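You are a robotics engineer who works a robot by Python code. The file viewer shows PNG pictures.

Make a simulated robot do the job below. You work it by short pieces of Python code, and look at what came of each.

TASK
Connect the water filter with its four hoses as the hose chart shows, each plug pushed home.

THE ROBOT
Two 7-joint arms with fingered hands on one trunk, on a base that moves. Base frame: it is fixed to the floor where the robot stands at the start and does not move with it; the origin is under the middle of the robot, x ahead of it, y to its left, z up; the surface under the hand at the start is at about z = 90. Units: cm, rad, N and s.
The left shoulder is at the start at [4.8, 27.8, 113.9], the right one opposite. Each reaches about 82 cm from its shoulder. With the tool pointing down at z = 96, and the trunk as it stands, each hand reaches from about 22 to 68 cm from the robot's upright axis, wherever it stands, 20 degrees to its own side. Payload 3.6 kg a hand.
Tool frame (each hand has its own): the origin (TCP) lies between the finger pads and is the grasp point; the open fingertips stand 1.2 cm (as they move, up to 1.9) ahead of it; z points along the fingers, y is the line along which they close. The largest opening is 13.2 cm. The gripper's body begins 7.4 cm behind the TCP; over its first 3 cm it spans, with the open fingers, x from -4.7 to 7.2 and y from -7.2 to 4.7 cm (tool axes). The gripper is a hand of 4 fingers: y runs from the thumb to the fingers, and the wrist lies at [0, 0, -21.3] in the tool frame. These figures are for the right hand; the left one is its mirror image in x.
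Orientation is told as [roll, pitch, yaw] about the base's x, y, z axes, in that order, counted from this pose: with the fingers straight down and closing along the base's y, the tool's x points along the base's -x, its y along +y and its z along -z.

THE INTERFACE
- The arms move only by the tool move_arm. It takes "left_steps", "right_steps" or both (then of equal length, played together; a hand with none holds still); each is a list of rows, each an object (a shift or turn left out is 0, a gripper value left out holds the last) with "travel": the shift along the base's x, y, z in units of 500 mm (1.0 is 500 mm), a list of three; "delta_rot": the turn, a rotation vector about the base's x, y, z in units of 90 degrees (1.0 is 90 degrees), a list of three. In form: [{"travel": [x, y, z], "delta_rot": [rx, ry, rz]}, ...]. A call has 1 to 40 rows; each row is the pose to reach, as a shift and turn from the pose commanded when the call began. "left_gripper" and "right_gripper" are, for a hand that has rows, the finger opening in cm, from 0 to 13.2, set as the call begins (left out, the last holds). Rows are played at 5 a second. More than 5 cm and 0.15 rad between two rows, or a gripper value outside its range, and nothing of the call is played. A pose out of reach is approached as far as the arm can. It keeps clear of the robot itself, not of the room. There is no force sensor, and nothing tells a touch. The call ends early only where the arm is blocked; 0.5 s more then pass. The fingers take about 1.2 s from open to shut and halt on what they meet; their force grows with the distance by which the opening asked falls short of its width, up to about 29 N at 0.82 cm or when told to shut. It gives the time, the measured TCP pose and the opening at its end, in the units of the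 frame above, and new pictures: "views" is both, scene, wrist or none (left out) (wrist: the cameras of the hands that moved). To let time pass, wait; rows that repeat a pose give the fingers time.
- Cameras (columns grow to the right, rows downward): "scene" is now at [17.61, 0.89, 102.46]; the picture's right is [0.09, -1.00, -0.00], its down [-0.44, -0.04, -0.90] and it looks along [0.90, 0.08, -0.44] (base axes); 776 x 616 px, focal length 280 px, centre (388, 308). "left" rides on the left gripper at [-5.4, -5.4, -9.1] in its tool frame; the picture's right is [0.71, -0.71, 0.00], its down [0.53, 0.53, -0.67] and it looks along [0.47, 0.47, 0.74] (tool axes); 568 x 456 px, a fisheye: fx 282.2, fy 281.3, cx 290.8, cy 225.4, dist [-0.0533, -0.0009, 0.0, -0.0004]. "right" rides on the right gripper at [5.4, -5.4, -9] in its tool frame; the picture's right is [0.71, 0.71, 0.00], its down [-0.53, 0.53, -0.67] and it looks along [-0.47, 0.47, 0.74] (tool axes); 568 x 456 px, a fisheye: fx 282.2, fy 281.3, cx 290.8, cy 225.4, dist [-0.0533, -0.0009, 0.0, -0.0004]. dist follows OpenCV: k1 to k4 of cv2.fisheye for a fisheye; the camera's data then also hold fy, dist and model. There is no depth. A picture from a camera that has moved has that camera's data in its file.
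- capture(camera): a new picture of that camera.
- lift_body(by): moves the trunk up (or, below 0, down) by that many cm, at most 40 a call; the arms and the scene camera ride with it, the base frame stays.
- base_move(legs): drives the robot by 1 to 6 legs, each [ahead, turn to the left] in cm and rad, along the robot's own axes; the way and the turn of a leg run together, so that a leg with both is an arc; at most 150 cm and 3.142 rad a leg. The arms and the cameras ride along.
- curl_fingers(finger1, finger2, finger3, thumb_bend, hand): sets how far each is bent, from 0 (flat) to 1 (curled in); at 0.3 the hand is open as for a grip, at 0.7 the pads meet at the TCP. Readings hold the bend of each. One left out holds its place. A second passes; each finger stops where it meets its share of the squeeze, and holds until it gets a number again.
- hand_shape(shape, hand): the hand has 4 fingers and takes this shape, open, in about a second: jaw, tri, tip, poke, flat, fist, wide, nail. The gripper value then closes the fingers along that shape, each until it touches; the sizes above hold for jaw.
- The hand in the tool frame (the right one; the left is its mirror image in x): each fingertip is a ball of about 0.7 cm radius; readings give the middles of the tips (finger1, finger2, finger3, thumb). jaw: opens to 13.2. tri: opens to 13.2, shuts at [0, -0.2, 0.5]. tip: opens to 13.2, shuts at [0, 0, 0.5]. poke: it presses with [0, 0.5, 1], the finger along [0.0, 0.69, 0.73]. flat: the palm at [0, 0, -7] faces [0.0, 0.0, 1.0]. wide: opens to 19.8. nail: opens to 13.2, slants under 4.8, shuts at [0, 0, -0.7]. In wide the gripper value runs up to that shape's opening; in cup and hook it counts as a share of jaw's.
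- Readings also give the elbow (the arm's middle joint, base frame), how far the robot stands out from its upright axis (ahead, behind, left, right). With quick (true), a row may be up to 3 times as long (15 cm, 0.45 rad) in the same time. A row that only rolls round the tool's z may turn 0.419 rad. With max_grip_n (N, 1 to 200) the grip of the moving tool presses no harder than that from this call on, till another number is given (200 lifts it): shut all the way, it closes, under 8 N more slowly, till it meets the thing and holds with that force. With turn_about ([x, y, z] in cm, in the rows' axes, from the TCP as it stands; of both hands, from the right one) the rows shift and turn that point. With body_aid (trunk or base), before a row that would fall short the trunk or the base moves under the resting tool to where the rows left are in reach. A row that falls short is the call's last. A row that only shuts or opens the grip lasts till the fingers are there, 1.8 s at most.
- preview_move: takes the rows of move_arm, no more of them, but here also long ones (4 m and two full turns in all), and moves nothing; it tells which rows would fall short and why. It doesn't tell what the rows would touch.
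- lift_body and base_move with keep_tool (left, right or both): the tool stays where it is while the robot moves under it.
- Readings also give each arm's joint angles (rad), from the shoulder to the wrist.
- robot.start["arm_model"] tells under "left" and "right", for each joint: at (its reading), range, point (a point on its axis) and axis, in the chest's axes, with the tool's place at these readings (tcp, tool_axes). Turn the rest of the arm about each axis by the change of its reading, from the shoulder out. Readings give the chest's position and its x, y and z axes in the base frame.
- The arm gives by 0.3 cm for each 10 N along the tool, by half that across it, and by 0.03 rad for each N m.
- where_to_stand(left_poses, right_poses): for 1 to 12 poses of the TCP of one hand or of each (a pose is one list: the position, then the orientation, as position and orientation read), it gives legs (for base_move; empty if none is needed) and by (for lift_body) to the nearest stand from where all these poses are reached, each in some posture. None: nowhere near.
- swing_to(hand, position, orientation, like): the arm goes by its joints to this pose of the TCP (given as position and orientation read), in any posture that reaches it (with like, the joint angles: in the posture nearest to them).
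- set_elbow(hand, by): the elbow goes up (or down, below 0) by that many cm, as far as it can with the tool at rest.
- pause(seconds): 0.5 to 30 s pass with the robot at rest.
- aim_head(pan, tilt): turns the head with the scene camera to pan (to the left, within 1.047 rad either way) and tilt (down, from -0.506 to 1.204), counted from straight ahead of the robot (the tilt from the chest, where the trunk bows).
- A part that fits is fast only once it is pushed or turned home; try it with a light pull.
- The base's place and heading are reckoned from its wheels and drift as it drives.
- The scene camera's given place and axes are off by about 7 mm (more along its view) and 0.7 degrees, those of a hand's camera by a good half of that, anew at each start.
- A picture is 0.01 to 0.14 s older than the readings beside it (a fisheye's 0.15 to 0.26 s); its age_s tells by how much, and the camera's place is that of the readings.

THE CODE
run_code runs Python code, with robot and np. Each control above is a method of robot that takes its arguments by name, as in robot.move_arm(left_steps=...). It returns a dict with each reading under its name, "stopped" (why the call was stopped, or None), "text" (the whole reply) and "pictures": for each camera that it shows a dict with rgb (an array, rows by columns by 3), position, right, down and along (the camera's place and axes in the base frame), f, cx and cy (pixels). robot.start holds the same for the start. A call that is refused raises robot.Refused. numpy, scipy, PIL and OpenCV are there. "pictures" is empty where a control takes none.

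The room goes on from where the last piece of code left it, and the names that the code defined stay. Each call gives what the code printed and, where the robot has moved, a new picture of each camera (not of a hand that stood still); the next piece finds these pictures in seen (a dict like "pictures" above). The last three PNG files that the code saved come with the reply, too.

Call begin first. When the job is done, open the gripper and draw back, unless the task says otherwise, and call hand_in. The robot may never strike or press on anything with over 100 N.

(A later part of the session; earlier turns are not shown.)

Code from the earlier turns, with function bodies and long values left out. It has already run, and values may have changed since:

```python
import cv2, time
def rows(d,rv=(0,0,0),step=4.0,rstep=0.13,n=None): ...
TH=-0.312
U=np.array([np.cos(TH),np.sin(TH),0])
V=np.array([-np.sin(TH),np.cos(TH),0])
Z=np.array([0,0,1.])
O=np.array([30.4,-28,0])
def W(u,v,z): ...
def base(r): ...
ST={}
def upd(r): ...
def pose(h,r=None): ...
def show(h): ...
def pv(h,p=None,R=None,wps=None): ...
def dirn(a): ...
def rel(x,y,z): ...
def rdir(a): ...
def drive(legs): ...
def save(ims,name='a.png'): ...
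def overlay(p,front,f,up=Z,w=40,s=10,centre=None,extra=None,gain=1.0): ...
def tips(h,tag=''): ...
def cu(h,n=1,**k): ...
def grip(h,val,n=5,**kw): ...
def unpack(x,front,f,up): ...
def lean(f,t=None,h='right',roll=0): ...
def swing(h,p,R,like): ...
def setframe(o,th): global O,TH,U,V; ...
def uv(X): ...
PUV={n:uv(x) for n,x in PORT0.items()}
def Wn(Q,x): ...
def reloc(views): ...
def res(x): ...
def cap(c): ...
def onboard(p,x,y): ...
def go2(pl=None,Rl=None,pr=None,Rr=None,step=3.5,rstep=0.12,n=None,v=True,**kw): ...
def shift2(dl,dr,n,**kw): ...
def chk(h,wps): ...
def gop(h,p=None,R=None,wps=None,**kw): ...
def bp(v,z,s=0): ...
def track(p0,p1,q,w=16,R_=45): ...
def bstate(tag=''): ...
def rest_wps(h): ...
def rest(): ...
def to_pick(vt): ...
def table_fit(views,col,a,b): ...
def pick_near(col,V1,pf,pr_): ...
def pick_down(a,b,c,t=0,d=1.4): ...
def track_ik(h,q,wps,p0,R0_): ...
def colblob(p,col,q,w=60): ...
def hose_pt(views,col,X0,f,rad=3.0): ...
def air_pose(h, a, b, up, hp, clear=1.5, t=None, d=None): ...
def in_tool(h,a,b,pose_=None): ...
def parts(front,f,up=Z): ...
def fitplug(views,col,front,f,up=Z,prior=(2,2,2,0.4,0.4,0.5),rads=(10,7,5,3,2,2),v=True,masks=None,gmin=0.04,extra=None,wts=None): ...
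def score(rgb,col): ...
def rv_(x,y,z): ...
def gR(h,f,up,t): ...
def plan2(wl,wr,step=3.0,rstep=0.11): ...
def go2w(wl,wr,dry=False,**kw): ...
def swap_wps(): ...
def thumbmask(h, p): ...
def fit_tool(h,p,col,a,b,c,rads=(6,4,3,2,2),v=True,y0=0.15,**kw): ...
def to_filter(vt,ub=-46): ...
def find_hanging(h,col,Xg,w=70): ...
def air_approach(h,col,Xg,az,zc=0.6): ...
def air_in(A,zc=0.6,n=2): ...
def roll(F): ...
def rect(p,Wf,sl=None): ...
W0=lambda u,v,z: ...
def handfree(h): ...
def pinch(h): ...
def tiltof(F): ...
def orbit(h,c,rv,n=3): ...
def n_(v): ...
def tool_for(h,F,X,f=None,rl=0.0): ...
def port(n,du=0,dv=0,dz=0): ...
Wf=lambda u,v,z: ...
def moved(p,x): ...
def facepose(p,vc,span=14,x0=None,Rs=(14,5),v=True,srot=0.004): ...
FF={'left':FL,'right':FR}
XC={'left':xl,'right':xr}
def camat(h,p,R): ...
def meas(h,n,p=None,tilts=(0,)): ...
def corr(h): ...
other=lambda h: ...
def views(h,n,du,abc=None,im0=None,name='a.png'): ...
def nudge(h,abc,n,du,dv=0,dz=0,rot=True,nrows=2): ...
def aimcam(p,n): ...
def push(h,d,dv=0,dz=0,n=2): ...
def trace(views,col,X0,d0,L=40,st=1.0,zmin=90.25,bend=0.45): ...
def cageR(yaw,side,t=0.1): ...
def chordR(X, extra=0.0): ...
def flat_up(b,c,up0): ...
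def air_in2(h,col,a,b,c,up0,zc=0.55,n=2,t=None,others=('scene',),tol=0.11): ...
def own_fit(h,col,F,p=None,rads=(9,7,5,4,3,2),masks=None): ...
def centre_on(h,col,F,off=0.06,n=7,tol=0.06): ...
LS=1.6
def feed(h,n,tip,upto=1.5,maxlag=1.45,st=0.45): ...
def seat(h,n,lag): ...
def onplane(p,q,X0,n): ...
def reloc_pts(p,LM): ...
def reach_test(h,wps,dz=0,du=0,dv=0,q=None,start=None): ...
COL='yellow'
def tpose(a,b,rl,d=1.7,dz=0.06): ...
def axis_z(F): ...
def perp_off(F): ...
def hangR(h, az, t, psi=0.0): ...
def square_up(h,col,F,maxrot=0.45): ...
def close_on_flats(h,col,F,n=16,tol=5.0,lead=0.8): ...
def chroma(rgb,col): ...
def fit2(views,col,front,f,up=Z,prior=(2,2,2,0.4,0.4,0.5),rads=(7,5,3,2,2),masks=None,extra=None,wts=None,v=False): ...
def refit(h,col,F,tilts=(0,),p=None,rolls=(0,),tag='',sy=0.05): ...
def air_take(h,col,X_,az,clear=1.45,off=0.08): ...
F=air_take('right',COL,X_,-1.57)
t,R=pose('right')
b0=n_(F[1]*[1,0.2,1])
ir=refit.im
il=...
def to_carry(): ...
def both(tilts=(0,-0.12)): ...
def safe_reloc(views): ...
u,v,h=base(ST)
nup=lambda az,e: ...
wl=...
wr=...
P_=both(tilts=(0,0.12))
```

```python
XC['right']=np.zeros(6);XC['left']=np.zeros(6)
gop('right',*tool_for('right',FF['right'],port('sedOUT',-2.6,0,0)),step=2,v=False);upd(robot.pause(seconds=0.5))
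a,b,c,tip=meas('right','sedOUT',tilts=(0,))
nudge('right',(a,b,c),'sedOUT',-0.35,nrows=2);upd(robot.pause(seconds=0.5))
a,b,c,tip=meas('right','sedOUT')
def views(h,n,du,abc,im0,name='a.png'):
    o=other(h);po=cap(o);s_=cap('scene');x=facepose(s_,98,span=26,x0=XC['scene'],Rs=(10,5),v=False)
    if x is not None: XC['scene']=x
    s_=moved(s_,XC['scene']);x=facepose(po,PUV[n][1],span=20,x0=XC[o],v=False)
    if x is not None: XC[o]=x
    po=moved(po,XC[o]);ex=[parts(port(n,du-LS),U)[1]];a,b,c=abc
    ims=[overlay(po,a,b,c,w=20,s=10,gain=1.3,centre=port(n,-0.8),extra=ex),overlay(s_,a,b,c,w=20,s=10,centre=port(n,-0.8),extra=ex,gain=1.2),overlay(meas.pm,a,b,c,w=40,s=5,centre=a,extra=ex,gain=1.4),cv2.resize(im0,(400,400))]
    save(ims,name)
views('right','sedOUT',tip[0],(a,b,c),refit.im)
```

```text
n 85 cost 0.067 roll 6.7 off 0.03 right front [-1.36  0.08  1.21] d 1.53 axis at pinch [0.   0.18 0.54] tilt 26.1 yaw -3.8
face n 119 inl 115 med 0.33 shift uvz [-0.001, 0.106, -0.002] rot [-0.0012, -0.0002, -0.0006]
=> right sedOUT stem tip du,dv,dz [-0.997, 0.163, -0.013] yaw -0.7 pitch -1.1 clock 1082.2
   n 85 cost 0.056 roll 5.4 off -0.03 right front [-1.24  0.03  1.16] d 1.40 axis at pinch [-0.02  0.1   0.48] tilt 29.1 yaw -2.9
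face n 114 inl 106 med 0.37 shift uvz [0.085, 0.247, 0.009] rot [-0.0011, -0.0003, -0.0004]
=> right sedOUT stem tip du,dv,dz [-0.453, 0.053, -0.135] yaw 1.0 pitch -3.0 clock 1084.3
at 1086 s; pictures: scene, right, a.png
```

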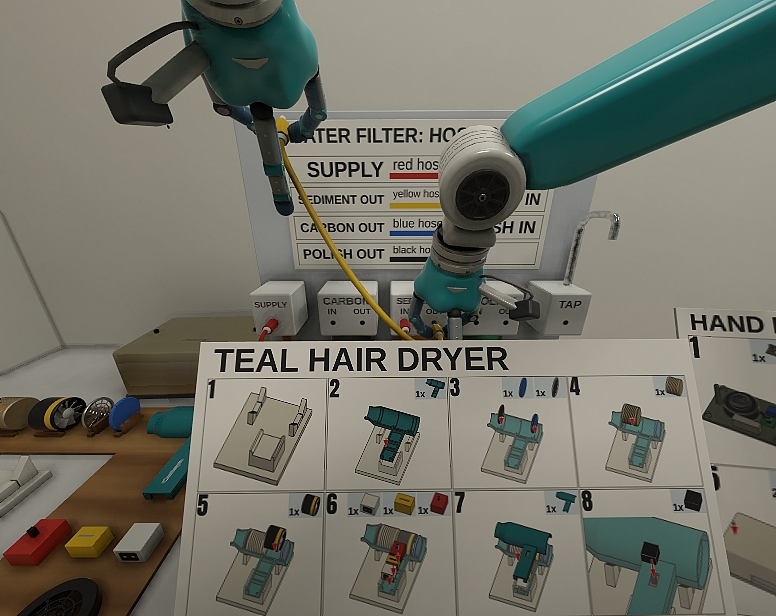

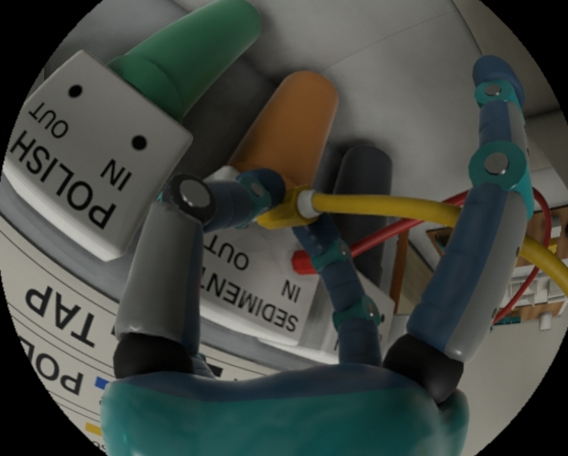

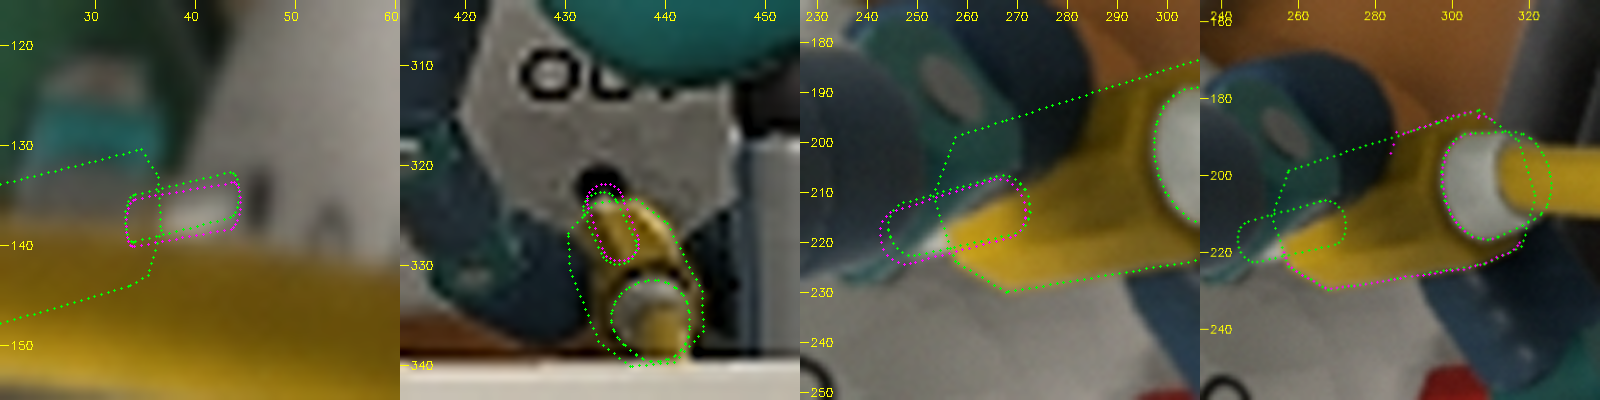

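```python
def align(h,n,du=-0.3,tol=0.07,tries=4):
    for i in range(tries+1):
        a,b,c,tip=meas(h,n)
        if (np.hypot(tip[1],tip[2])<tol and tip[0]>du-0.2 and np.hypot(b@V,b[2])<0.05) or i==tries: break
        nudge(h,(a,b,c),n,du,nrows=1,rot=np.hypot(b@V,b[2])>0.025);upd(robot.pause(seconds=0.5))
    return a,b,c,tip
a,b,c,tip=align('right','sedOUT')
assert np.hypot(tip[1],tip[2])<0.12
a,b,c,tip,lag=feed('right','sedOUT',tip,upto=0.75)
views('right','sedOUT',tip[0],(a,b,c),refit.im);tips('right')
```

```text
n 82 cost 0.042 roll 4.8 off 0.03 right front [-1.27  0.09  1.33] d 1.51 axis at pinch [0.01 0.18 0.53] tilt 32.0 yaw -3.4
face n 113 inl 108 med 0.37 shift uvz [0.082, 0.242, 0.006] rot [-0.001, -0.0003, -0.0003]
=> right sedOUT stem tip du,dv,dz [-0.36, 0.096, -0.353] yaw 0.5 pitch -5.9 clock 1084.3
   n 80 cost 0.051 roll 3.3 off 0.10 right front [-1.34  0.17  1.51] d 1.66 axis at pinch [0.04 0.27 0.59] tilt 33.6 yaw -3.5
face n 115 inl 111 med 0.33 shift uvz [-0.026, 0.168, -0.051] rot [-0.0017, -0.0004, 0.0]
=> right sedOUT stem tip du,dv,dz [-0.182, 0.098, -0.09] yaw -0.1 pitch -1.7 clock 1088.8
   n 79 cost 0.057 roll 2.3 off 0.11 right front [-1.31  0.2   1.61] d 1.70 axis at pinch [0.05 0.29 0.6 ] tilt 36.6 yaw -3.3
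face n 114 inl 109 med 0.34 shift uvz [-0.073, 0.06, -0.005] rot [-0.0018, -0.0006, 0.0006]
=> right sedOUT stem tip du,dv,dz [-0.327, 0.027, -0.183] yaw -0.1 pitch -3.3 clock 1091.4
   n 71 cost 0.069 roll 1.6 off 0.10 right front [-1.27  0.2   1.67] d 1.71 axis at pinch [0.05 0.29 0.59] tilt 39.2 yaw -2.9
face n 114 inl 109 med 0.35 shift uvz [0.079, -0.03, 0.082] rot [-0.0018, -0.0005, -0.0002]
=> right sedOUT stem tip du,dv,dz [-0.223, 0.018, -0.171] yaw 0.4 pitch -2.6 clock 1093.2
   n 66 cost 0.055 roll -1.8 off 0.08 right front [-1.17  0.15  1.71] d 1.67 axis at pinch [0.05 0.25 0.57] tilt 43.1 yaw -3.6
face n 112 inl 108 med 0.35 shift uvz [0.002, 0.085, -0.061] rot [0.0004, -0.0002, -0.0002]
=> right sedOUT stem tip du,dv,dz [-0.334, -0.15, -0.162] yaw -0.4 pitch -4.0 clock 1095.6
Traceback (most recent call last):
  File "code168", line 8, in <module>
    assert np.hypot(tip[1],tip[2])<0.12
           ^^^^^^^^^^^^^^^^^^^^^^^^^^^^
AssertionError
at 1096 s; pictures: scene, right
```

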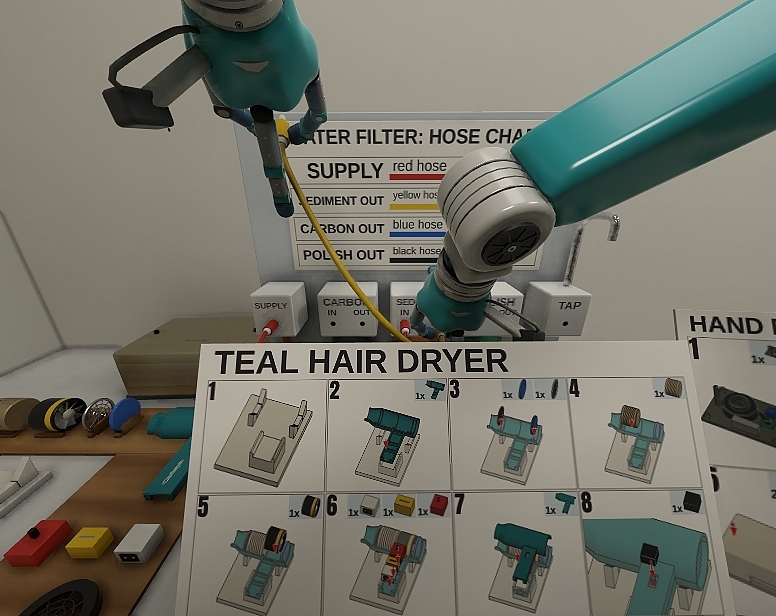

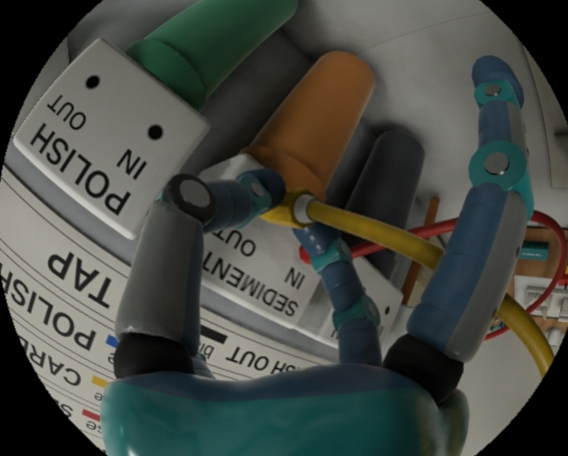

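```python
upd(robot.move_arm(left_steps=rows([0,0,-10.5],n=3),right_steps=rows(-0.4*U,n=3)));upd(robot.pause(seconds=0.5))
a,b,c,tip=align('right','sedOUT',tries=3)
ir=refit.im;FF['left']=refit('left',COL,FF['left']);save([refit.im,ir])
if np.hypot(tip[1],tip[2])<0.1:
    a,b,c,tip,lag=feed('right','sedOUT',tip)
    views('right','sedOUT',tip[0],(a,b,c),refit.im);tips('right')
```

```text
n 68 cost 0.080 roll -0.1 off 0.10 right front [-1.15  0.13  1.8 ] d 1.72 axis at pinch [0.06 0.26 0.59] tilt 45.0 yaw -4.2
face n 115 inl 113 med 0.35 shift uvz [0.104, 0.106, -0.077] rot [-0.0032, -0.001, 0.0003]
=> right sedOUT stem tip du,dv,dz [-0.673, -0.184, -0.371] yaw -1.2 pitch -5.7 clock 1101.0
   n 71 cost 0.048 roll 3.0 off 0.08 right front [-1.12  0.03  1.73] d 1.65 axis at pinch [0.05 0.19 0.57] tilt 44.8 yaw -5.5
face n 118 inl 116 med 0.36 shift uvz [-0.073, 0.171, 0.046] rot [-0.0, -0.0001, 0.0001]
=> right sedOUT stem tip du,dv,dz [-0.402, -0.113, 0.086] yaw -1.6 pitch 0.4 clock 1102.1
   n 73 cost 0.074 roll 2.1 off 0.09 right front [-1.14  0.07  1.76] d 1.68 axis at pinch [0.05 0.22 0.58] tilt 44.8 yaw -5.1
face n 115 inl 112 med 0.36 shift uvz [-0.018, -0.011, 0.021] rot [-0.0012, -0.0002, 0.0003]
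=> right sedOUT stem tip du,dv,dz [-0.264, 0.09, -0.024] yaw 0.7 pitch -0.1 clock 1103.2
   n 72 cost 0.070 roll 3.6 off 0.09 right front [-1.13  0.07  1.75] d 1.67 axis at pinch [0.05 0.21 0.58] tilt 44.8 yaw -5.1
face n 113 inl 110 med 0.35 shift uvz [0.054, 0.119, -0.057] rot [-0.0028, -0.0007, -0.0002]
=> right sedOUT stem tip du,dv,dz [-0.254, -0.033, -0.049] yaw 0.7 pitch -0.1 clock 1104.2
 n 82 cost 0.078 roll 4.9 off 0.10 left front [1.43 0.08 1.26] d 1.62 axis at pinch [-0.04  0.1   0.59] tilt 24.4 yaw -1.0
   n 73 cost 0.053 roll 2.2 off 0.08 right front [-1.12  0.03  1.71] d 1.64 axis at pinch [0.04 0.18 0.57] tilt 44.5 yaw -5.4
face n 115 inl 110 med 0.34 shift uvz [-0.044, 0.118, 0.041] rot [-0.0006, -0.0002, 0.0001]
=> right sedOUT stem tip du,dv,dz [0.259, -0.078, 0.057] yaw 0.3 pitch 0.2 clock 1105.6
   cmd 0.25 lag -0.01
   n 74 cost 0.054 roll 3.2 off 0.07 right front [-1.11  0.    1.69] d 1.62 axis at pinch [0.04 0.17 0.56] tilt 44.7 yaw -6.1
face n 115 inl 108 med 0.37 shift uvz [0.008, 0.22, -0.032] rot [-0.001, -0.0002, -0.0008]
=> right sedOUT stem tip du,dv,dz [0.663, -0.091, 0.004] yaw -0.3 pitch 0.1 clock 1107.4
   cmd 0.70 lag 0.04
   n 73 cost 0.038 roll 3.8 off 0.07 right front [-1.06  0.02  1.71] d 1.59 axis at pinch [0.04 0.19 0.56] tilt 46.5 yaw -5.9
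face n 114 inl 108 med 0.36 shift uvz [-0.012, 0.038, -0.035] rot [-0.0009, -0.0002, -0.0003]
=> right sedOUT stem tip du,dv,dz [0.98, -0.065, -0.018] yaw -0.2 pitch -1.8 clock 1108.7
   cmd 1.15 lag 0.17
   n 77 cost 0.042 roll 3.6 off 0.07 right front [-1.06 -0.02  1.66] d 1.56 axis at pinch [0.03 0.18 0.56] tilt 45.2 yaw -7.3
face n 105 inl 94 med 0.37 shift uvz [-0.042, 0.102, -0.02] rot [-0.0007, -0.0002, -0.0004]
=> right sedOUT stem tip du,dv,dz [1.214, -0.072, -0.005] yaw -1.6 pitch -0.7 clock 1109.9
   cmd 1.50 lag 0.29
   n 76 cost 0.050 roll 4.6 off 0.06 right front [-1.05 -0.02  1.62] d 1.53 axis at pinch [0.03 0.19 0.56] tilt 44.5 yaw -7.8
face n 106 inl 94 med 0.37 shift uvz [-0.001, 0.158, -0.002] rot [-0.0007, -0.0002, -0.0004]
=> right sedOUT stem tip du,dv,dz [1.326, -0.064, 0.001] yaw -2.2 pitch 0.0 clock 1110.9
   cmd 1.85 lag 0.52
   n 78 cost 0.041 roll 4.5 off 0.06 right front [-1.03  0.02  1.59] d 1.49 axis at pinch [0.02 0.21 0.56] tilt 44.3 yaw -7.4
face n 105 inl 95 med 0.37 shift uvz [-0.045, 0.123, 0.027] rot [-0.0019, -0.0006, -0.001]
=> right sedOUT stem tip du,dv,dz [1.417, -0.024, -0.007] yaw -1.6 pitch 0.1 clock 1112.0
   cmd 2.20 lag 0.78
   n 78 cost 0.057 roll 4.5 off 0.05 right front [-1.   -0.03  1.54] d 1.43 axis at pinch [0.02 0.17 0.55] tilt 44.2 yaw -8.0
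face n 103 inl 91 med 0.38 shift uvz [0.03, 0.004, -0.149] rot [0.0005, -0.0001, -0.0012]
=> right sedOUT stem tip du,dv,dz [1.804, -0.092, -0.009] yaw -2.2 pitch 0.3 clock 1113.3
   cmd 2.55 lag 0.75
 bend [0.09, 0.67, 0.04, 0.66] f2 [0.05 1.2  0.54] th [ 0.04 -0.99  0.44] dist 2.19 f1 [ 9.38 -0.01 -0.78] f3 [-9.76  0.03 -1.06] open 8.01
at 1113 s; pictures: scene, right, left, a.png
```

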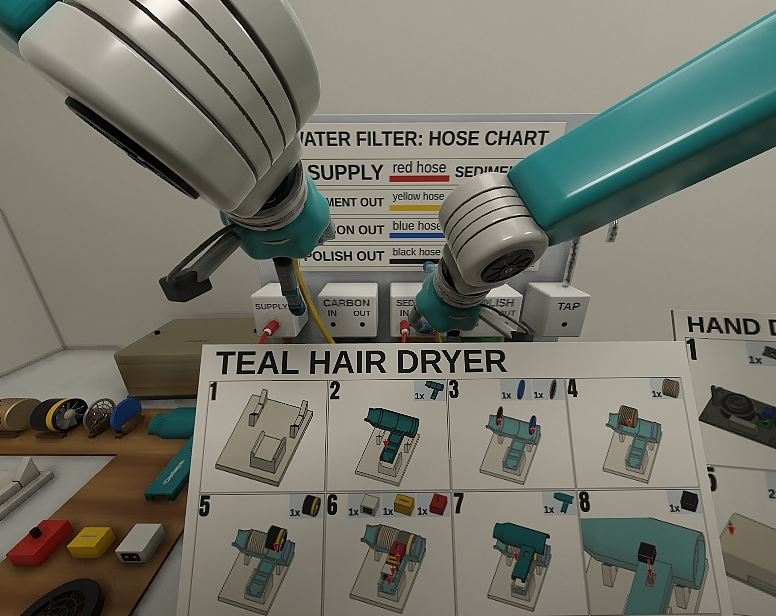

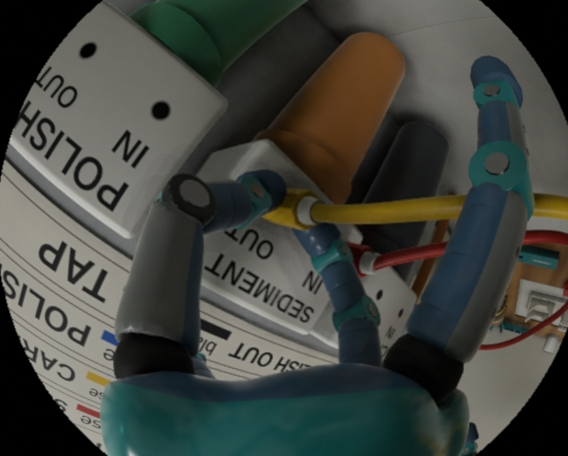

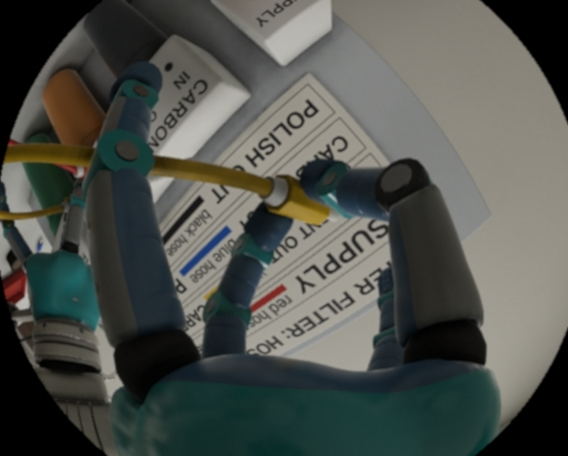

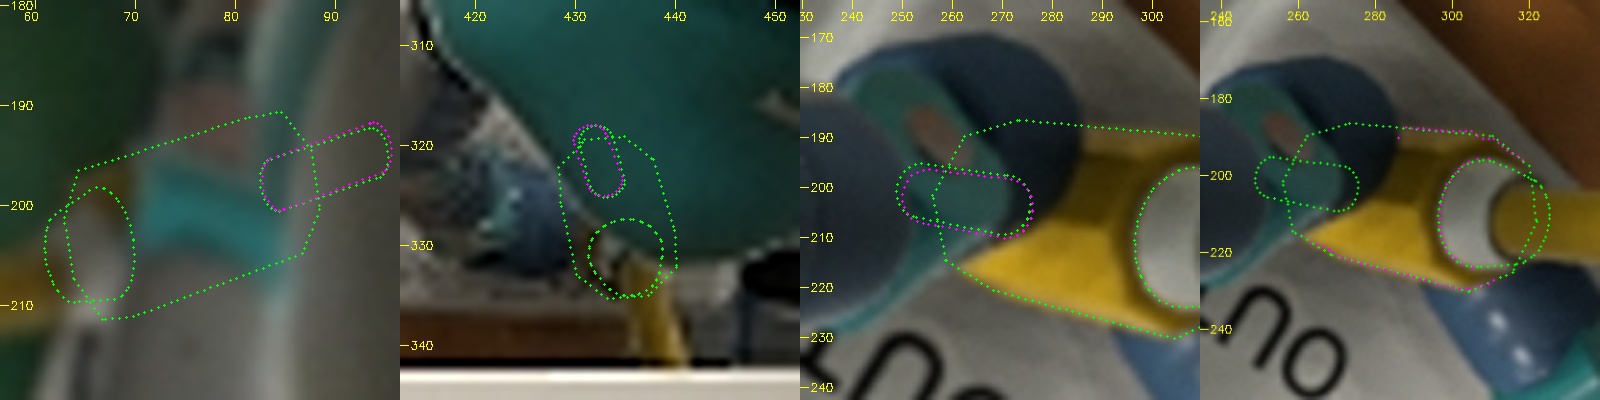

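```python
XL=W(21,114,138)
RL=hangR('left',-0.15,0.75,0.1)
gop('left',XL,RL,step=3,rstep=0.13)
d_=seat('right','sedOUT',lag)
FF['left']=refit('left',COL,FF['left'],tilts=(0,-0.15,0.15));save([refit.im])
assert d_>1.68
cu('right',1,finger2=0.625,thumb_bend=0.6)
p,R=pose('right')
gop('right',wps=[(p-1.0*U+2*Z-0.3*V,R),(p-2.5*U+7*Z-2*V,R),(p-5*U+18*Z-10*V,R)])
```

```text
left uvz [ 21.28 114.04 137.94] rpy [-2.99  0.81  0.05] q [ 0.51  0.41 -0.8   2.1  -1.44 -0.9  -0.17] elb [ -5.5  141.04 112.58] stop None
moved [0.07, -0.114, 0.04] f2 [0.05, 1.2, 0.54] th [0.04, -0.99, 0.44] None
   n 79 cost 0.067 roll 5.9 off 0.06 right front [-1.   -0.05  1.52] d 1.42 axis at pinch [0.02 0.18 0.56] tilt 43.6 yaw -9.1
face n 102 inl 92 med 0.38 shift uvz [0.083, 0.194, 0.045] rot [-0.0, -0.0001, -0.0005]
=> right sedOUT stem tip du,dv,dz [1.84, -0.117, 0.014] yaw -3.2 pitch 0.9 clock 1120.2
moved [-0.285, 0.126, 0.02] f2 [0.04, 1.35, 0.45] th [0.04, -0.99, 0.44] None
   n 73 cost 0.057 roll 4.6 off 0.08 right front [-1.06 -0.06  1.69] d 1.59 axis at pinch [0.04 0.17 0.58] tilt 45.3 yaw -8.5
face n 102 inl 92 med 0.39 shift uvz [0.068, 0.06, -0.094] rot [-0.0012, -0.0003, -0.0012]
=> right sedOUT stem tip du,dv,dz [1.804, -0.166, 0.009] yaw -2.8 pitch -0.4 clock 1122.0
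moved [0.051, 0.038, 0.01] f2 [0.04, 1.35, 0.45] th [0.04, -0.99, 0.44] None
SEAT sedOUT pushed 1.84 pulled 1.80
 n 80 cost 0.042 roll 3.2 off 0.04 left front [1.16 0.03 1.45] d 1.50 axis at pinch [-0.02  0.07  0.53] tilt 37.9 yaw -1.7
{'finger2': 0.625, 'thumb_bend': 0.6} bend [0.0, 0.62, 0.03, 0.6] f2 [0.01 1.91 0.58] th [ 0.03 -2.35  0.5 ] dist 4.26 f1 [ 9.79  0.03 -1.19] f3 [-9.76  0.03 -1.06] open 8.72
right uvz [ 27.05  86.63 128.47] rpy [-0.03 -0.78  0.12] q [ 1.91  1.06 -1.74  2.09  1.05 -1.08 -0.02] elb [  2.12  60.11 152.83] stop None
at 1129 s; pictures: scene, right, left, a.png
```

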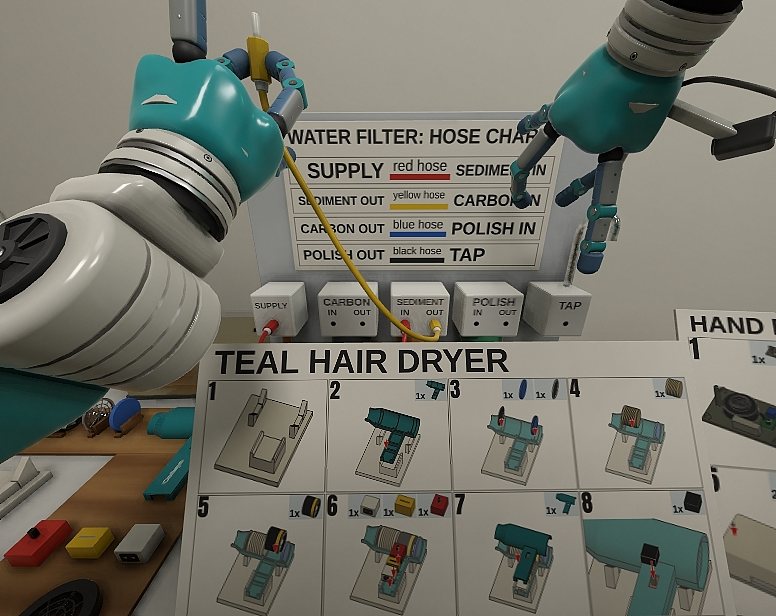

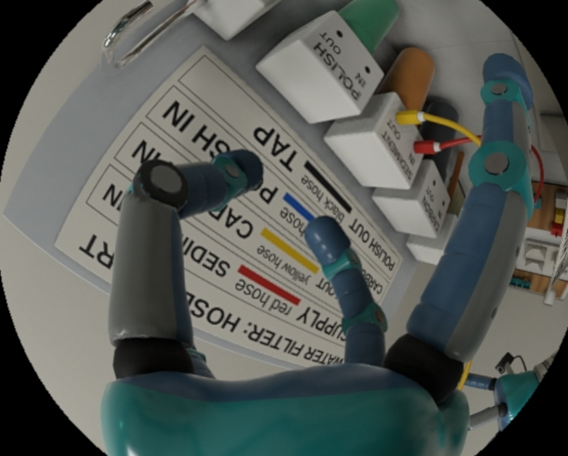

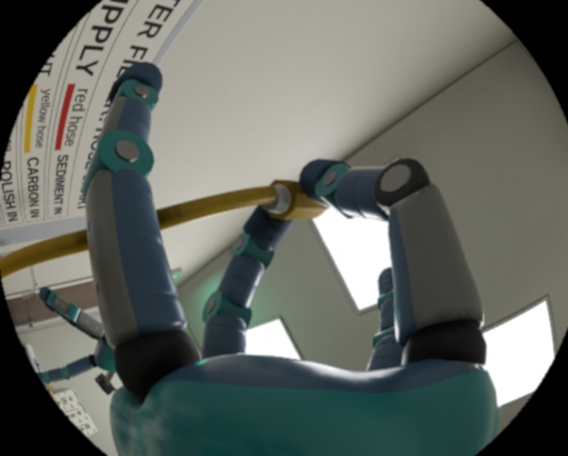

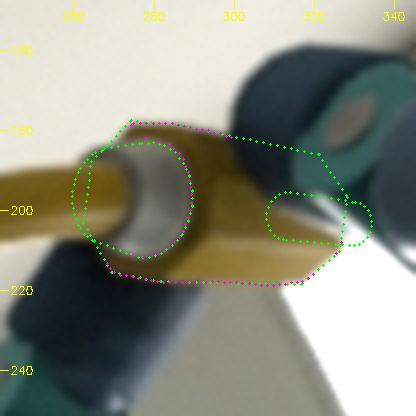

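```python
FF['left']=refit('left',COL,FF['left'],tilts=(0,0.15))
F=FF['left']
gop('left',*tool_for('left',F,port('carIN',-8,1,24),nup(0,0.5)),step=3,rstep=0.14)
if uv(ST['left_elbow'])[2]<138: upd(robot.set_elbow(hand='left',by=float(145-uv(ST['left_elbow'])[2])));show('left')
cu('left',1,finger1=0,finger3=0)
F=FF['left']=refit('left',COL,FF['left'],tilts=(0,-0.1));save([refit.im])
print(pv('left',wps=[tool_for('left',F,port('carIN',-3.5,0.5,8),nup(0,0.2)),tool_for('left',F,port('carIN',-2.5,0,0))]))
```

```text
n 70 cost 0.027 roll 3.9 off 0.02 left front [ 1.14 -0.01  1.53] d 1.53 axis at pinch [-0.01  0.06  0.52] tilt 41.2 yaw -2.6
left uvz [ 23.99 113.8  133.69] rpy [-0.06  1.22  3.04] q [ 0.79  0.08 -0.47  2.24 -0.27 -1.85 -1.06] elb [  1.18 129.44 116.97] stop None
left uvz [ 24.04 113.72 133.68] rpy [-0.06  1.22  3.05] q [ 1.61  0.82 -1.35  2.28  0.5  -1.69  0.17] elb [  6.65 143.1  144.63] stop None
{'finger1': 0, 'finger3': 0} bend [0.07, 0.68, 0.05, 0.66] f2 [0.02 1.16 0.46] th [-0.04 -1.13  0.36] dist 2.29 f1 [-9.61  0.04 -1.01] f3 [ 9.62  0.   -1.05] open 8.21
 n 85 cost 0.065 roll 6.1 off 0.04 left front [1.3  0.02 1.25] d 1.50 axis at pinch [-0.02  0.06  0.54] tilt 28.6 yaw -1.7
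every row is in reach
left fingertips at the last pose, as now bent (base frame): [[86.4, 72.1, 106.6], [94.5, 67.9, 110.0], [102.3, 66.3, 116.1], [95.3, 70.0, 110.0]]
at 1140 s; pictures: scene, left, a.png
```

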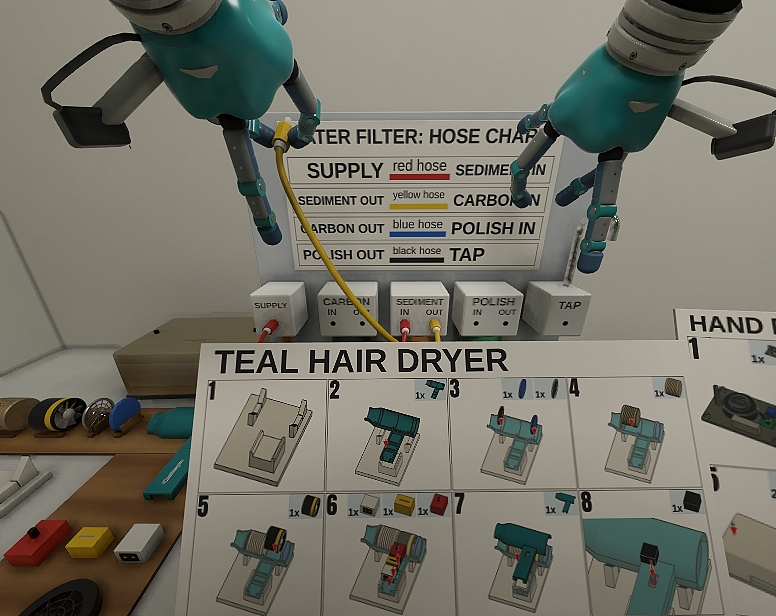

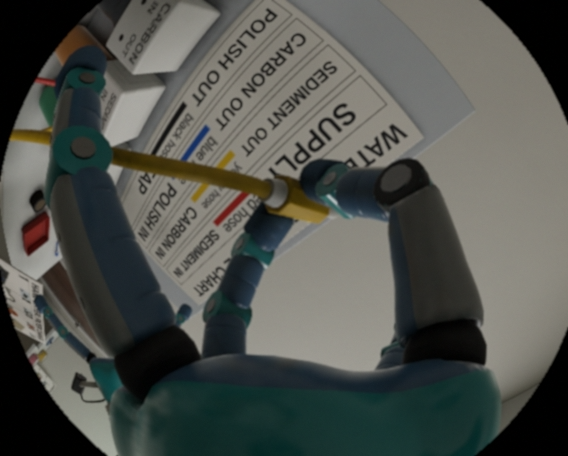

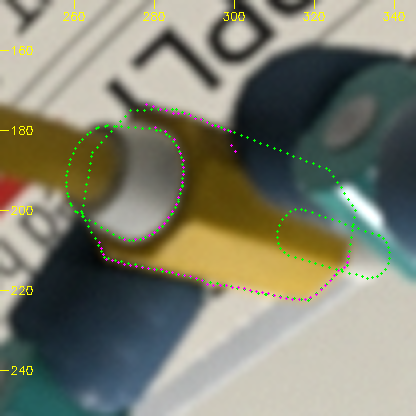

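```python
XC['left']=np.zeros(6)
gop('left',wps=[tool_for('left',F,port('carIN',-3.8,0.5,8),nup(0,0.25)),tool_for('left',F,port('carIN',-3.0,0,0),nup(0,0.05))],step=3.5,rstep=0.14)
upd(robot.pause(seconds=0.5))
a,b,c,tip=meas('left','carIN',tilts=(-0.06,))
upd(robot.pause(seconds=0.5))
a,b,c,tip=meas('left','carIN');save([refit.im]);tips('left')
```

```text
left uvz [ 29.32 112.88 110.24] rpy [-0.    0.56  3.12] q [ 1.35  0.61 -1.41  1.67  0.88 -1.27 -0.13] elb [  8.35 139.98 134.45] stop None
   n 88 cost 0.064 roll 4.8 off -0.00 left front [ 1.27 -0.04  1.17] d 1.44 axis at pinch [ 0.  -0.   0.5] tilt 28.0 yaw -1.5
face n 80 inl 71 med 0.39 shift uvz [-0.081, 0.155, -0.062] rot [0.0035, 0.001, -0.0006]
=> left carIN stem tip du,dv,dz [-1.476, 0.376, 0.152] yaw -0.0 pitch 3.6 clock 1143.2
   n 88 cost 0.077 roll 5.2 off -0.01 left front [ 1.26 -0.03  1.16] d 1.43 axis at pinch [ 0.   -0.    0.49] tilt 28.0 yaw -1.3
face n 81 inl 73 med 0.39 shift uvz [-0.076, 0.162, -0.075] rot [0.0043, 0.0015, -0.0007]
=> left carIN stem tip du,dv,dz [-1.49, 0.362, 0.135] yaw -0.2 pitch 3.5 clock 1144.0
 bend [0.07, 0.68, 0.0, 0.66] f2 [0.02 1.16 0.46] th [-0.04 -1.13  0.36] dist 2.29 f1 [-9.61  0.04 -1.01] f3 [ 9.97  0.   -1.24] open 8.2
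at 1144 s; pictures: scene, left, a.png
```

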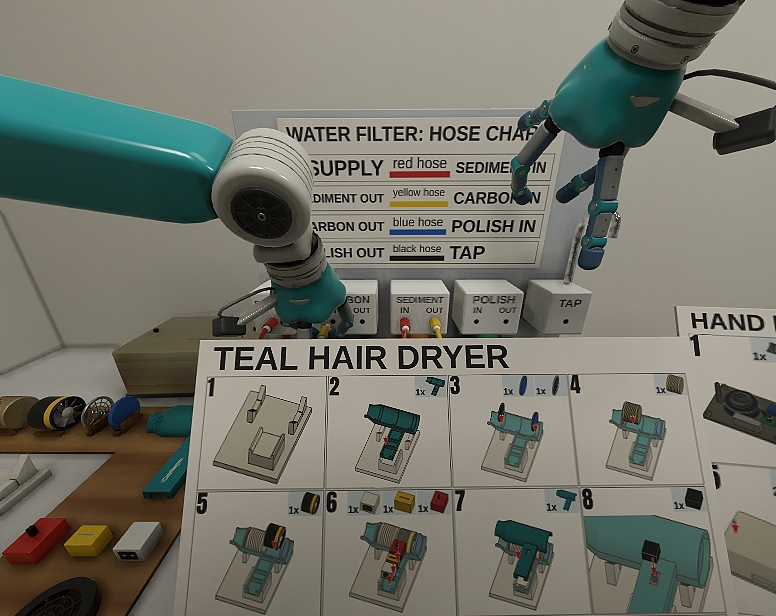

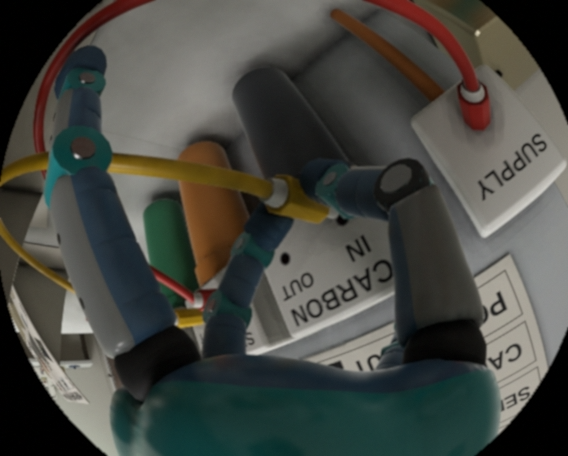

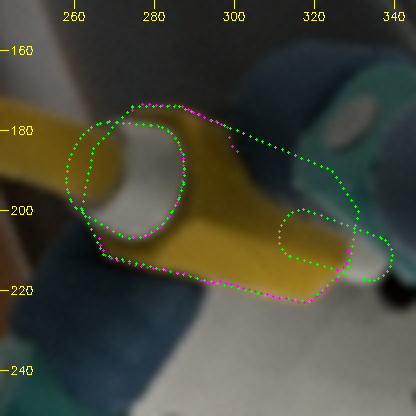

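```python
a,b,c,tip=align('left','carIN',tries=4)
views('left','carIN',tip[0],(a,b,c),refit.im,'b.png')
assert np.hypot(tip[1],tip[2])<0.1
a,b,c,tip,lag=feed('left','carIN',tip,upto=0.55)
views('left','carIN',tip[0],(a,b,c),refit.im)
```

```text
n 89 cost 0.077 roll 5.7 off -0.00 left front [ 1.27 -0.03  1.17] d 1.44 axis at pinch [0.  0.  0.5] tilt 27.9 yaw -1.4
face n 81 inl 73 med 0.39 shift uvz [-0.076, 0.161, -0.075] rot [0.0042, 0.0015, -0.0006]
=> left carIN stem tip du,dv,dz [-1.476, 0.364, 0.134] yaw -0.1 pitch 3.6 clock 1144.0
   n 89 cost 0.064 roll 4.5 off -0.04 left front [ 1.24 -0.02  1.11] d 1.38 axis at pinch [ 0.02 -0.02  0.46] tilt 28.0 yaw -0.4
face n 58 inl 55 med 0.36 shift uvz [-0.063, 0.069, 0.005] rot [0.0023, 0.0005, -0.0003]
=> left carIN stem tip du,dv,dz [-0.398, -0.154, 0.043] yaw -1.1 pitch -0.1 clock 1145.5
   n 88 cost 0.052 roll 5.8 off -0.02 left front [ 1.26 -0.02  1.14] d 1.42 axis at pinch [ 0.01 -0.    0.49] tilt 27.7 yaw -0.6
face n 57 inl 54 med 0.37 shift uvz [-0.023, 0.079, -0.091] rot [0.0018, 0.0005, -0.0002]
=> left carIN stem tip du,dv,dz [-0.172, 0.006, -0.072] yaw -1.0 pitch 0.4 clock 1146.9
   n 90 cost 0.051 roll 5.6 off 0.01 left front [1.3  0.01 1.17] d 1.46 axis at pinch [-0.    0.02  0.51] tilt 26.9 yaw -0.5
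face n 62 inl 58 med 0.37 shift uvz [-0.048, 0.055, -0.116] rot [0.0013, 0.0003, -0.0001]
=> left carIN stem tip du,dv,dz [-0.324, 0.091, 0.047] yaw -1.0 pitch 1.1 clock 1149.0
   n 89 cost 0.056 roll 6.5 off 0.02 left front [1.31 0.01 1.18] d 1.48 axis at pinch [-0.01  0.02  0.52] tilt 26.9 yaw -0.5
face n 62 inl 58 med 0.38 shift uvz [-0.12, 0.06, -0.012] rot [0.0027, 0.0007, -0.0004]
=> left carIN stem tip du,dv,dz [-0.263, -0.052, -0.057] yaw 0.0 pitch 0.0 clock 1151.2
   n 91 cost 0.061 roll 5.5 off 0.04 left front [1.34 0.03 1.19] d 1.50 axis at pinch [-0.02  0.03  0.53] tilt 25.8 yaw -0.2
face n 52 inl 51 med 0.45 shift uvz [-0.043, 0.17, -0.068] rot [0.0015, 0.0005, -0.0001]
=> left carIN stem tip du,dv,dz [0.245, -0.071, -0.041] yaw -0.4 pitch 1.1 clock 1157.0
   cmd 0.25 lag 0.01
   n 90 cost 0.055 roll 6.0 off 0.02 left front [1.25 0.02 1.21] d 1.44 axis at pinch [-0.01  0.01  0.52] tilt 28.8 yaw 0.0
face n 48 inl 47 med 0.37 shift uvz [-0.006, -0.005, 0.021] rot [0.003, 0.0008, -0.0]
=> left carIN stem tip du,dv,dz [0.515, -0.085, 0.004] yaw -0.6 pitch -1.9 clock 1159.3
   cmd 0.70 lag 0.18
   n 90 cost 0.049 roll 7.0 off 0.03 left front [1.27 0.01 1.22] d 1.46 axis at pinch [-0.01  0.02  0.53] tilt 28.2 yaw -0.4
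face n 43 inl 42 med 0.44 shift uvz [-0.183, 0.143, -0.071] rot [0.0009, 0.0, -0.0002]
=> left carIN stem tip du,dv,dz [0.946, -0.07, -0.009] yaw -0.1 pitch -1.5 clock 1160.5
   cmd 1.15 lag 0.20
at 1161 s; pictures: scene, left, b.png, a.png
```

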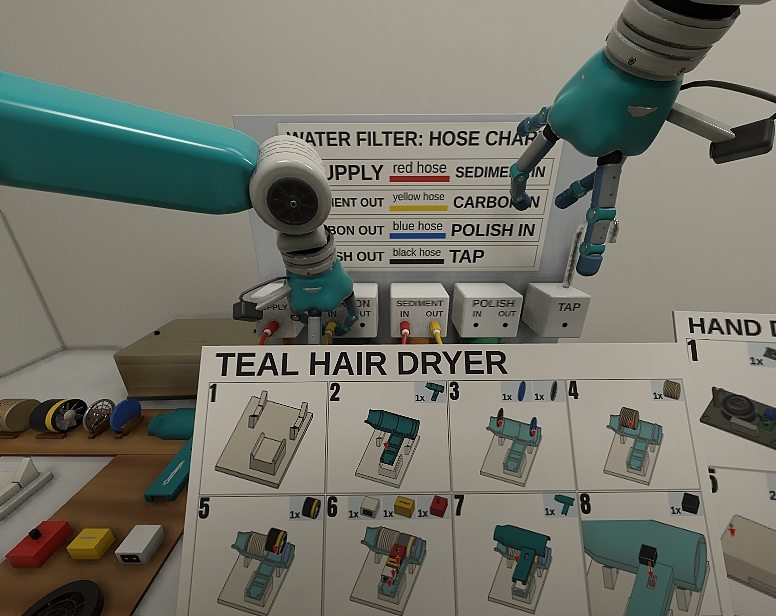

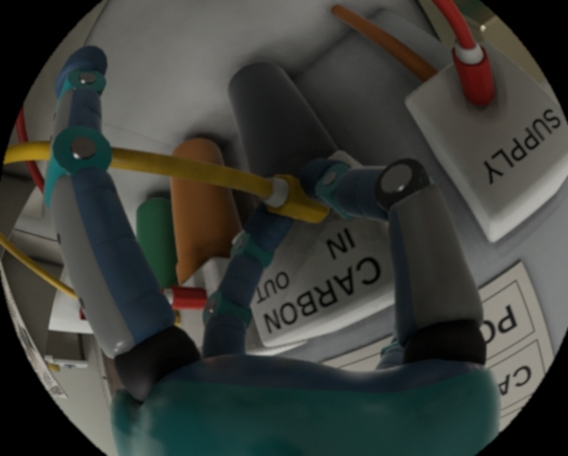

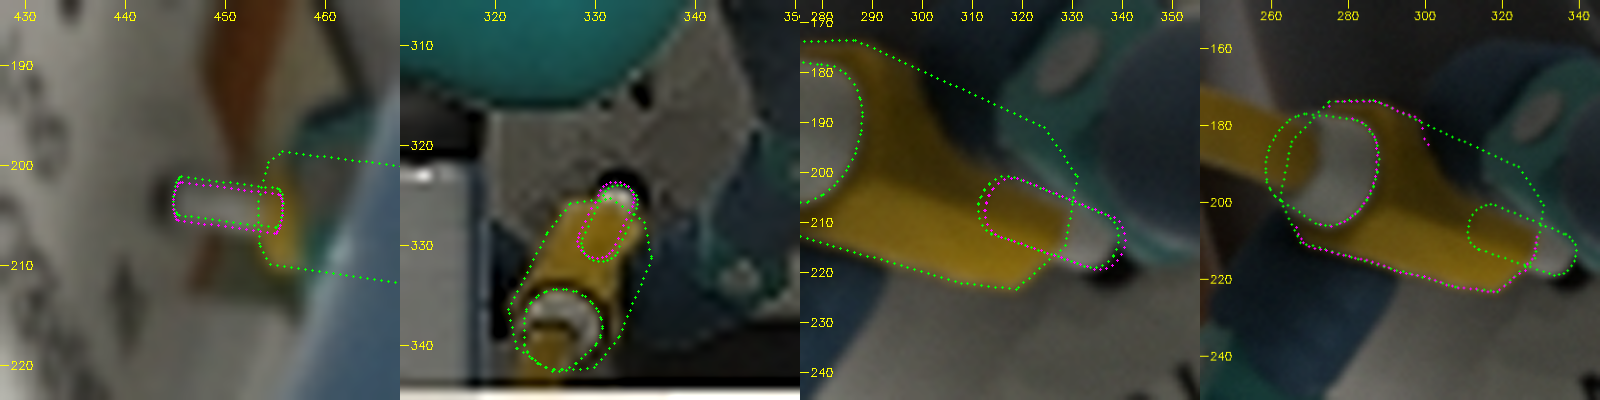

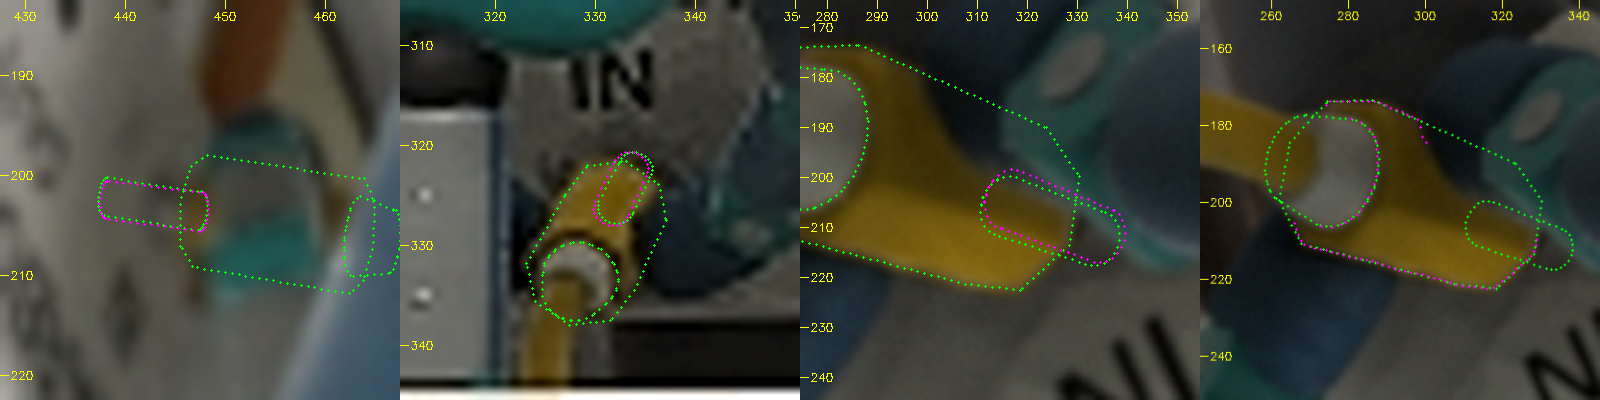

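```python
orbit('left',pinch('left'),-V*0.14,n=3);upd(robot.pause(seconds=0.5))
a,b,c,tip=meas('left','carIN',tilts=(0.12,0))
def feed(h,n,tip,upto=None,maxlag=1.5,st=0.45,lag0=0):
    cmd=tip[0]+lag0;b=U
    for i in range(12):
        cv=-(tip[1]-3*(b@V)*(tip[0]>0.2));cz=-(tip[2]-3*b[2]*(tip[0]>0.2))
        cv,cz=[float(np.clip(0.7*x,-0.12,0.12)) if abs(x)>0.05 else 0 for x in(cv,cz)]
        d=st if tip[0]<0.9 else 0.35
        if tip[0]<-0.15: d=0.25-tip[0]
        upd(robot.move_arm(**{h+'_steps':rows(d*U+cv*V+cz*Z,n=2)}));upd(robot.pause(seconds=0.5));cmd+=d;t0=tip[0]
        a,b,c,tip=meas(h,n);lag=cmd-tip[0];print('   cmd %.2f lag %.2f'%(cmd,lag))
        if upto is not None and tip[0]>=upto: return a,b,c,tip,lag
        if tip[0]>1.5 and tip[0]-t0>0.25 and lag>0.4: print('CLICK');return a,b,c,tip,lag
        if (tip[0]<0.3 and lag>0.45) or lag>maxlag or abs(b[2])>0.15 or abs(b@V)>0.15: print('NOT GOING');return a,b,c,tip,lag
    return a,b,c,tip,lag
a,b,c,tip,lag=feed('left','carIN',tip,lag0=0.2)
views('left','carIN',tip[0],(a,b,c),refit.im)
```

```text
n 88 cost 0.049 roll 7.0 off 0.01 left front [1.18 0.03 1.28] d 1.42 axis at pinch [-0.01  0.01  0.51] tilt 32.9 yaw 0.9
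face n 45 inl 43 med 0.35 shift uvz [-0.024, -0.061, -0.172] rot [0.0031, 0.0009, -0.0]
=> left carIN stem tip du,dv,dz [0.997, -0.074, 0.025] yaw -1.4 pitch 1.7 clock 1162.2
   n 88 cost 0.047 roll 7.9 off 0.03 left front [1.17 0.05 1.3 ] d 1.41 axis at pinch [-0.01  0.03  0.52] tilt 33.3 yaw 0.9
face n 42 inl 40 med 0.43 shift uvz [-0.01, 0.128, -0.063] rot [0.0014, 0.0002, -0.0002]
=> left carIN stem tip du,dv,dz [1.098, -0.091, 0.02] yaw -1.5 pitch 1.1 clock 1163.4
   cmd 1.55 lag 0.45
   n 89 cost 0.054 roll 7.9 off 0.02 left front [1.15 0.03 1.26] d 1.37 axis at pinch [-0.01  0.02  0.52] tilt 32.6 yaw 0.2
face n 41 inl 40 med 0.40 shift uvz [-0.03, 0.1, -0.014] rot [0.0014, 0.0002, 0.0001]
=> left carIN stem tip du,dv,dz [1.217, -0.076, 0.034] yaw -0.7 pitch 1.8 clock 1164.6
   cmd 1.90 lag 0.68
   n 90 cost 0.051 roll 7.7 off 0.02 left front [1.09 0.02 1.25] d 1.32 axis at pinch [-0.01  0.02  0.51] tilt 33.7 yaw 0.2
face n 41 inl 41 med 0.44 shift uvz [0.071, 0.189, -0.086] rot [0.0012, 0.0001, -0.0001]
=> left carIN stem tip du,dv,dz [1.296, -0.109, 0.012] yaw -0.8 pitch 0.6 clock 1165.6
   cmd 2.25 lag 0.95
   n 89 cost 0.051 roll 8.0 off 0.02 left front [1.09 0.03 1.28] d 1.34 axis at pinch [-0.01  0.03  0.52] tilt 34.3 yaw 0.1
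face n 41 inl 41 med 0.39 shift uvz [-0.042, 0.067, -0.02] rot [0.001, 0.0, -0.0]
=> left carIN stem tip du,dv,dz [1.712, -0.12, -0.01] yaw -0.8 pitch 0.0 clock 1166.7
   cmd 2.60 lag 0.88
CLICK
at 1167 s; pictures: scene, left, a.png
```

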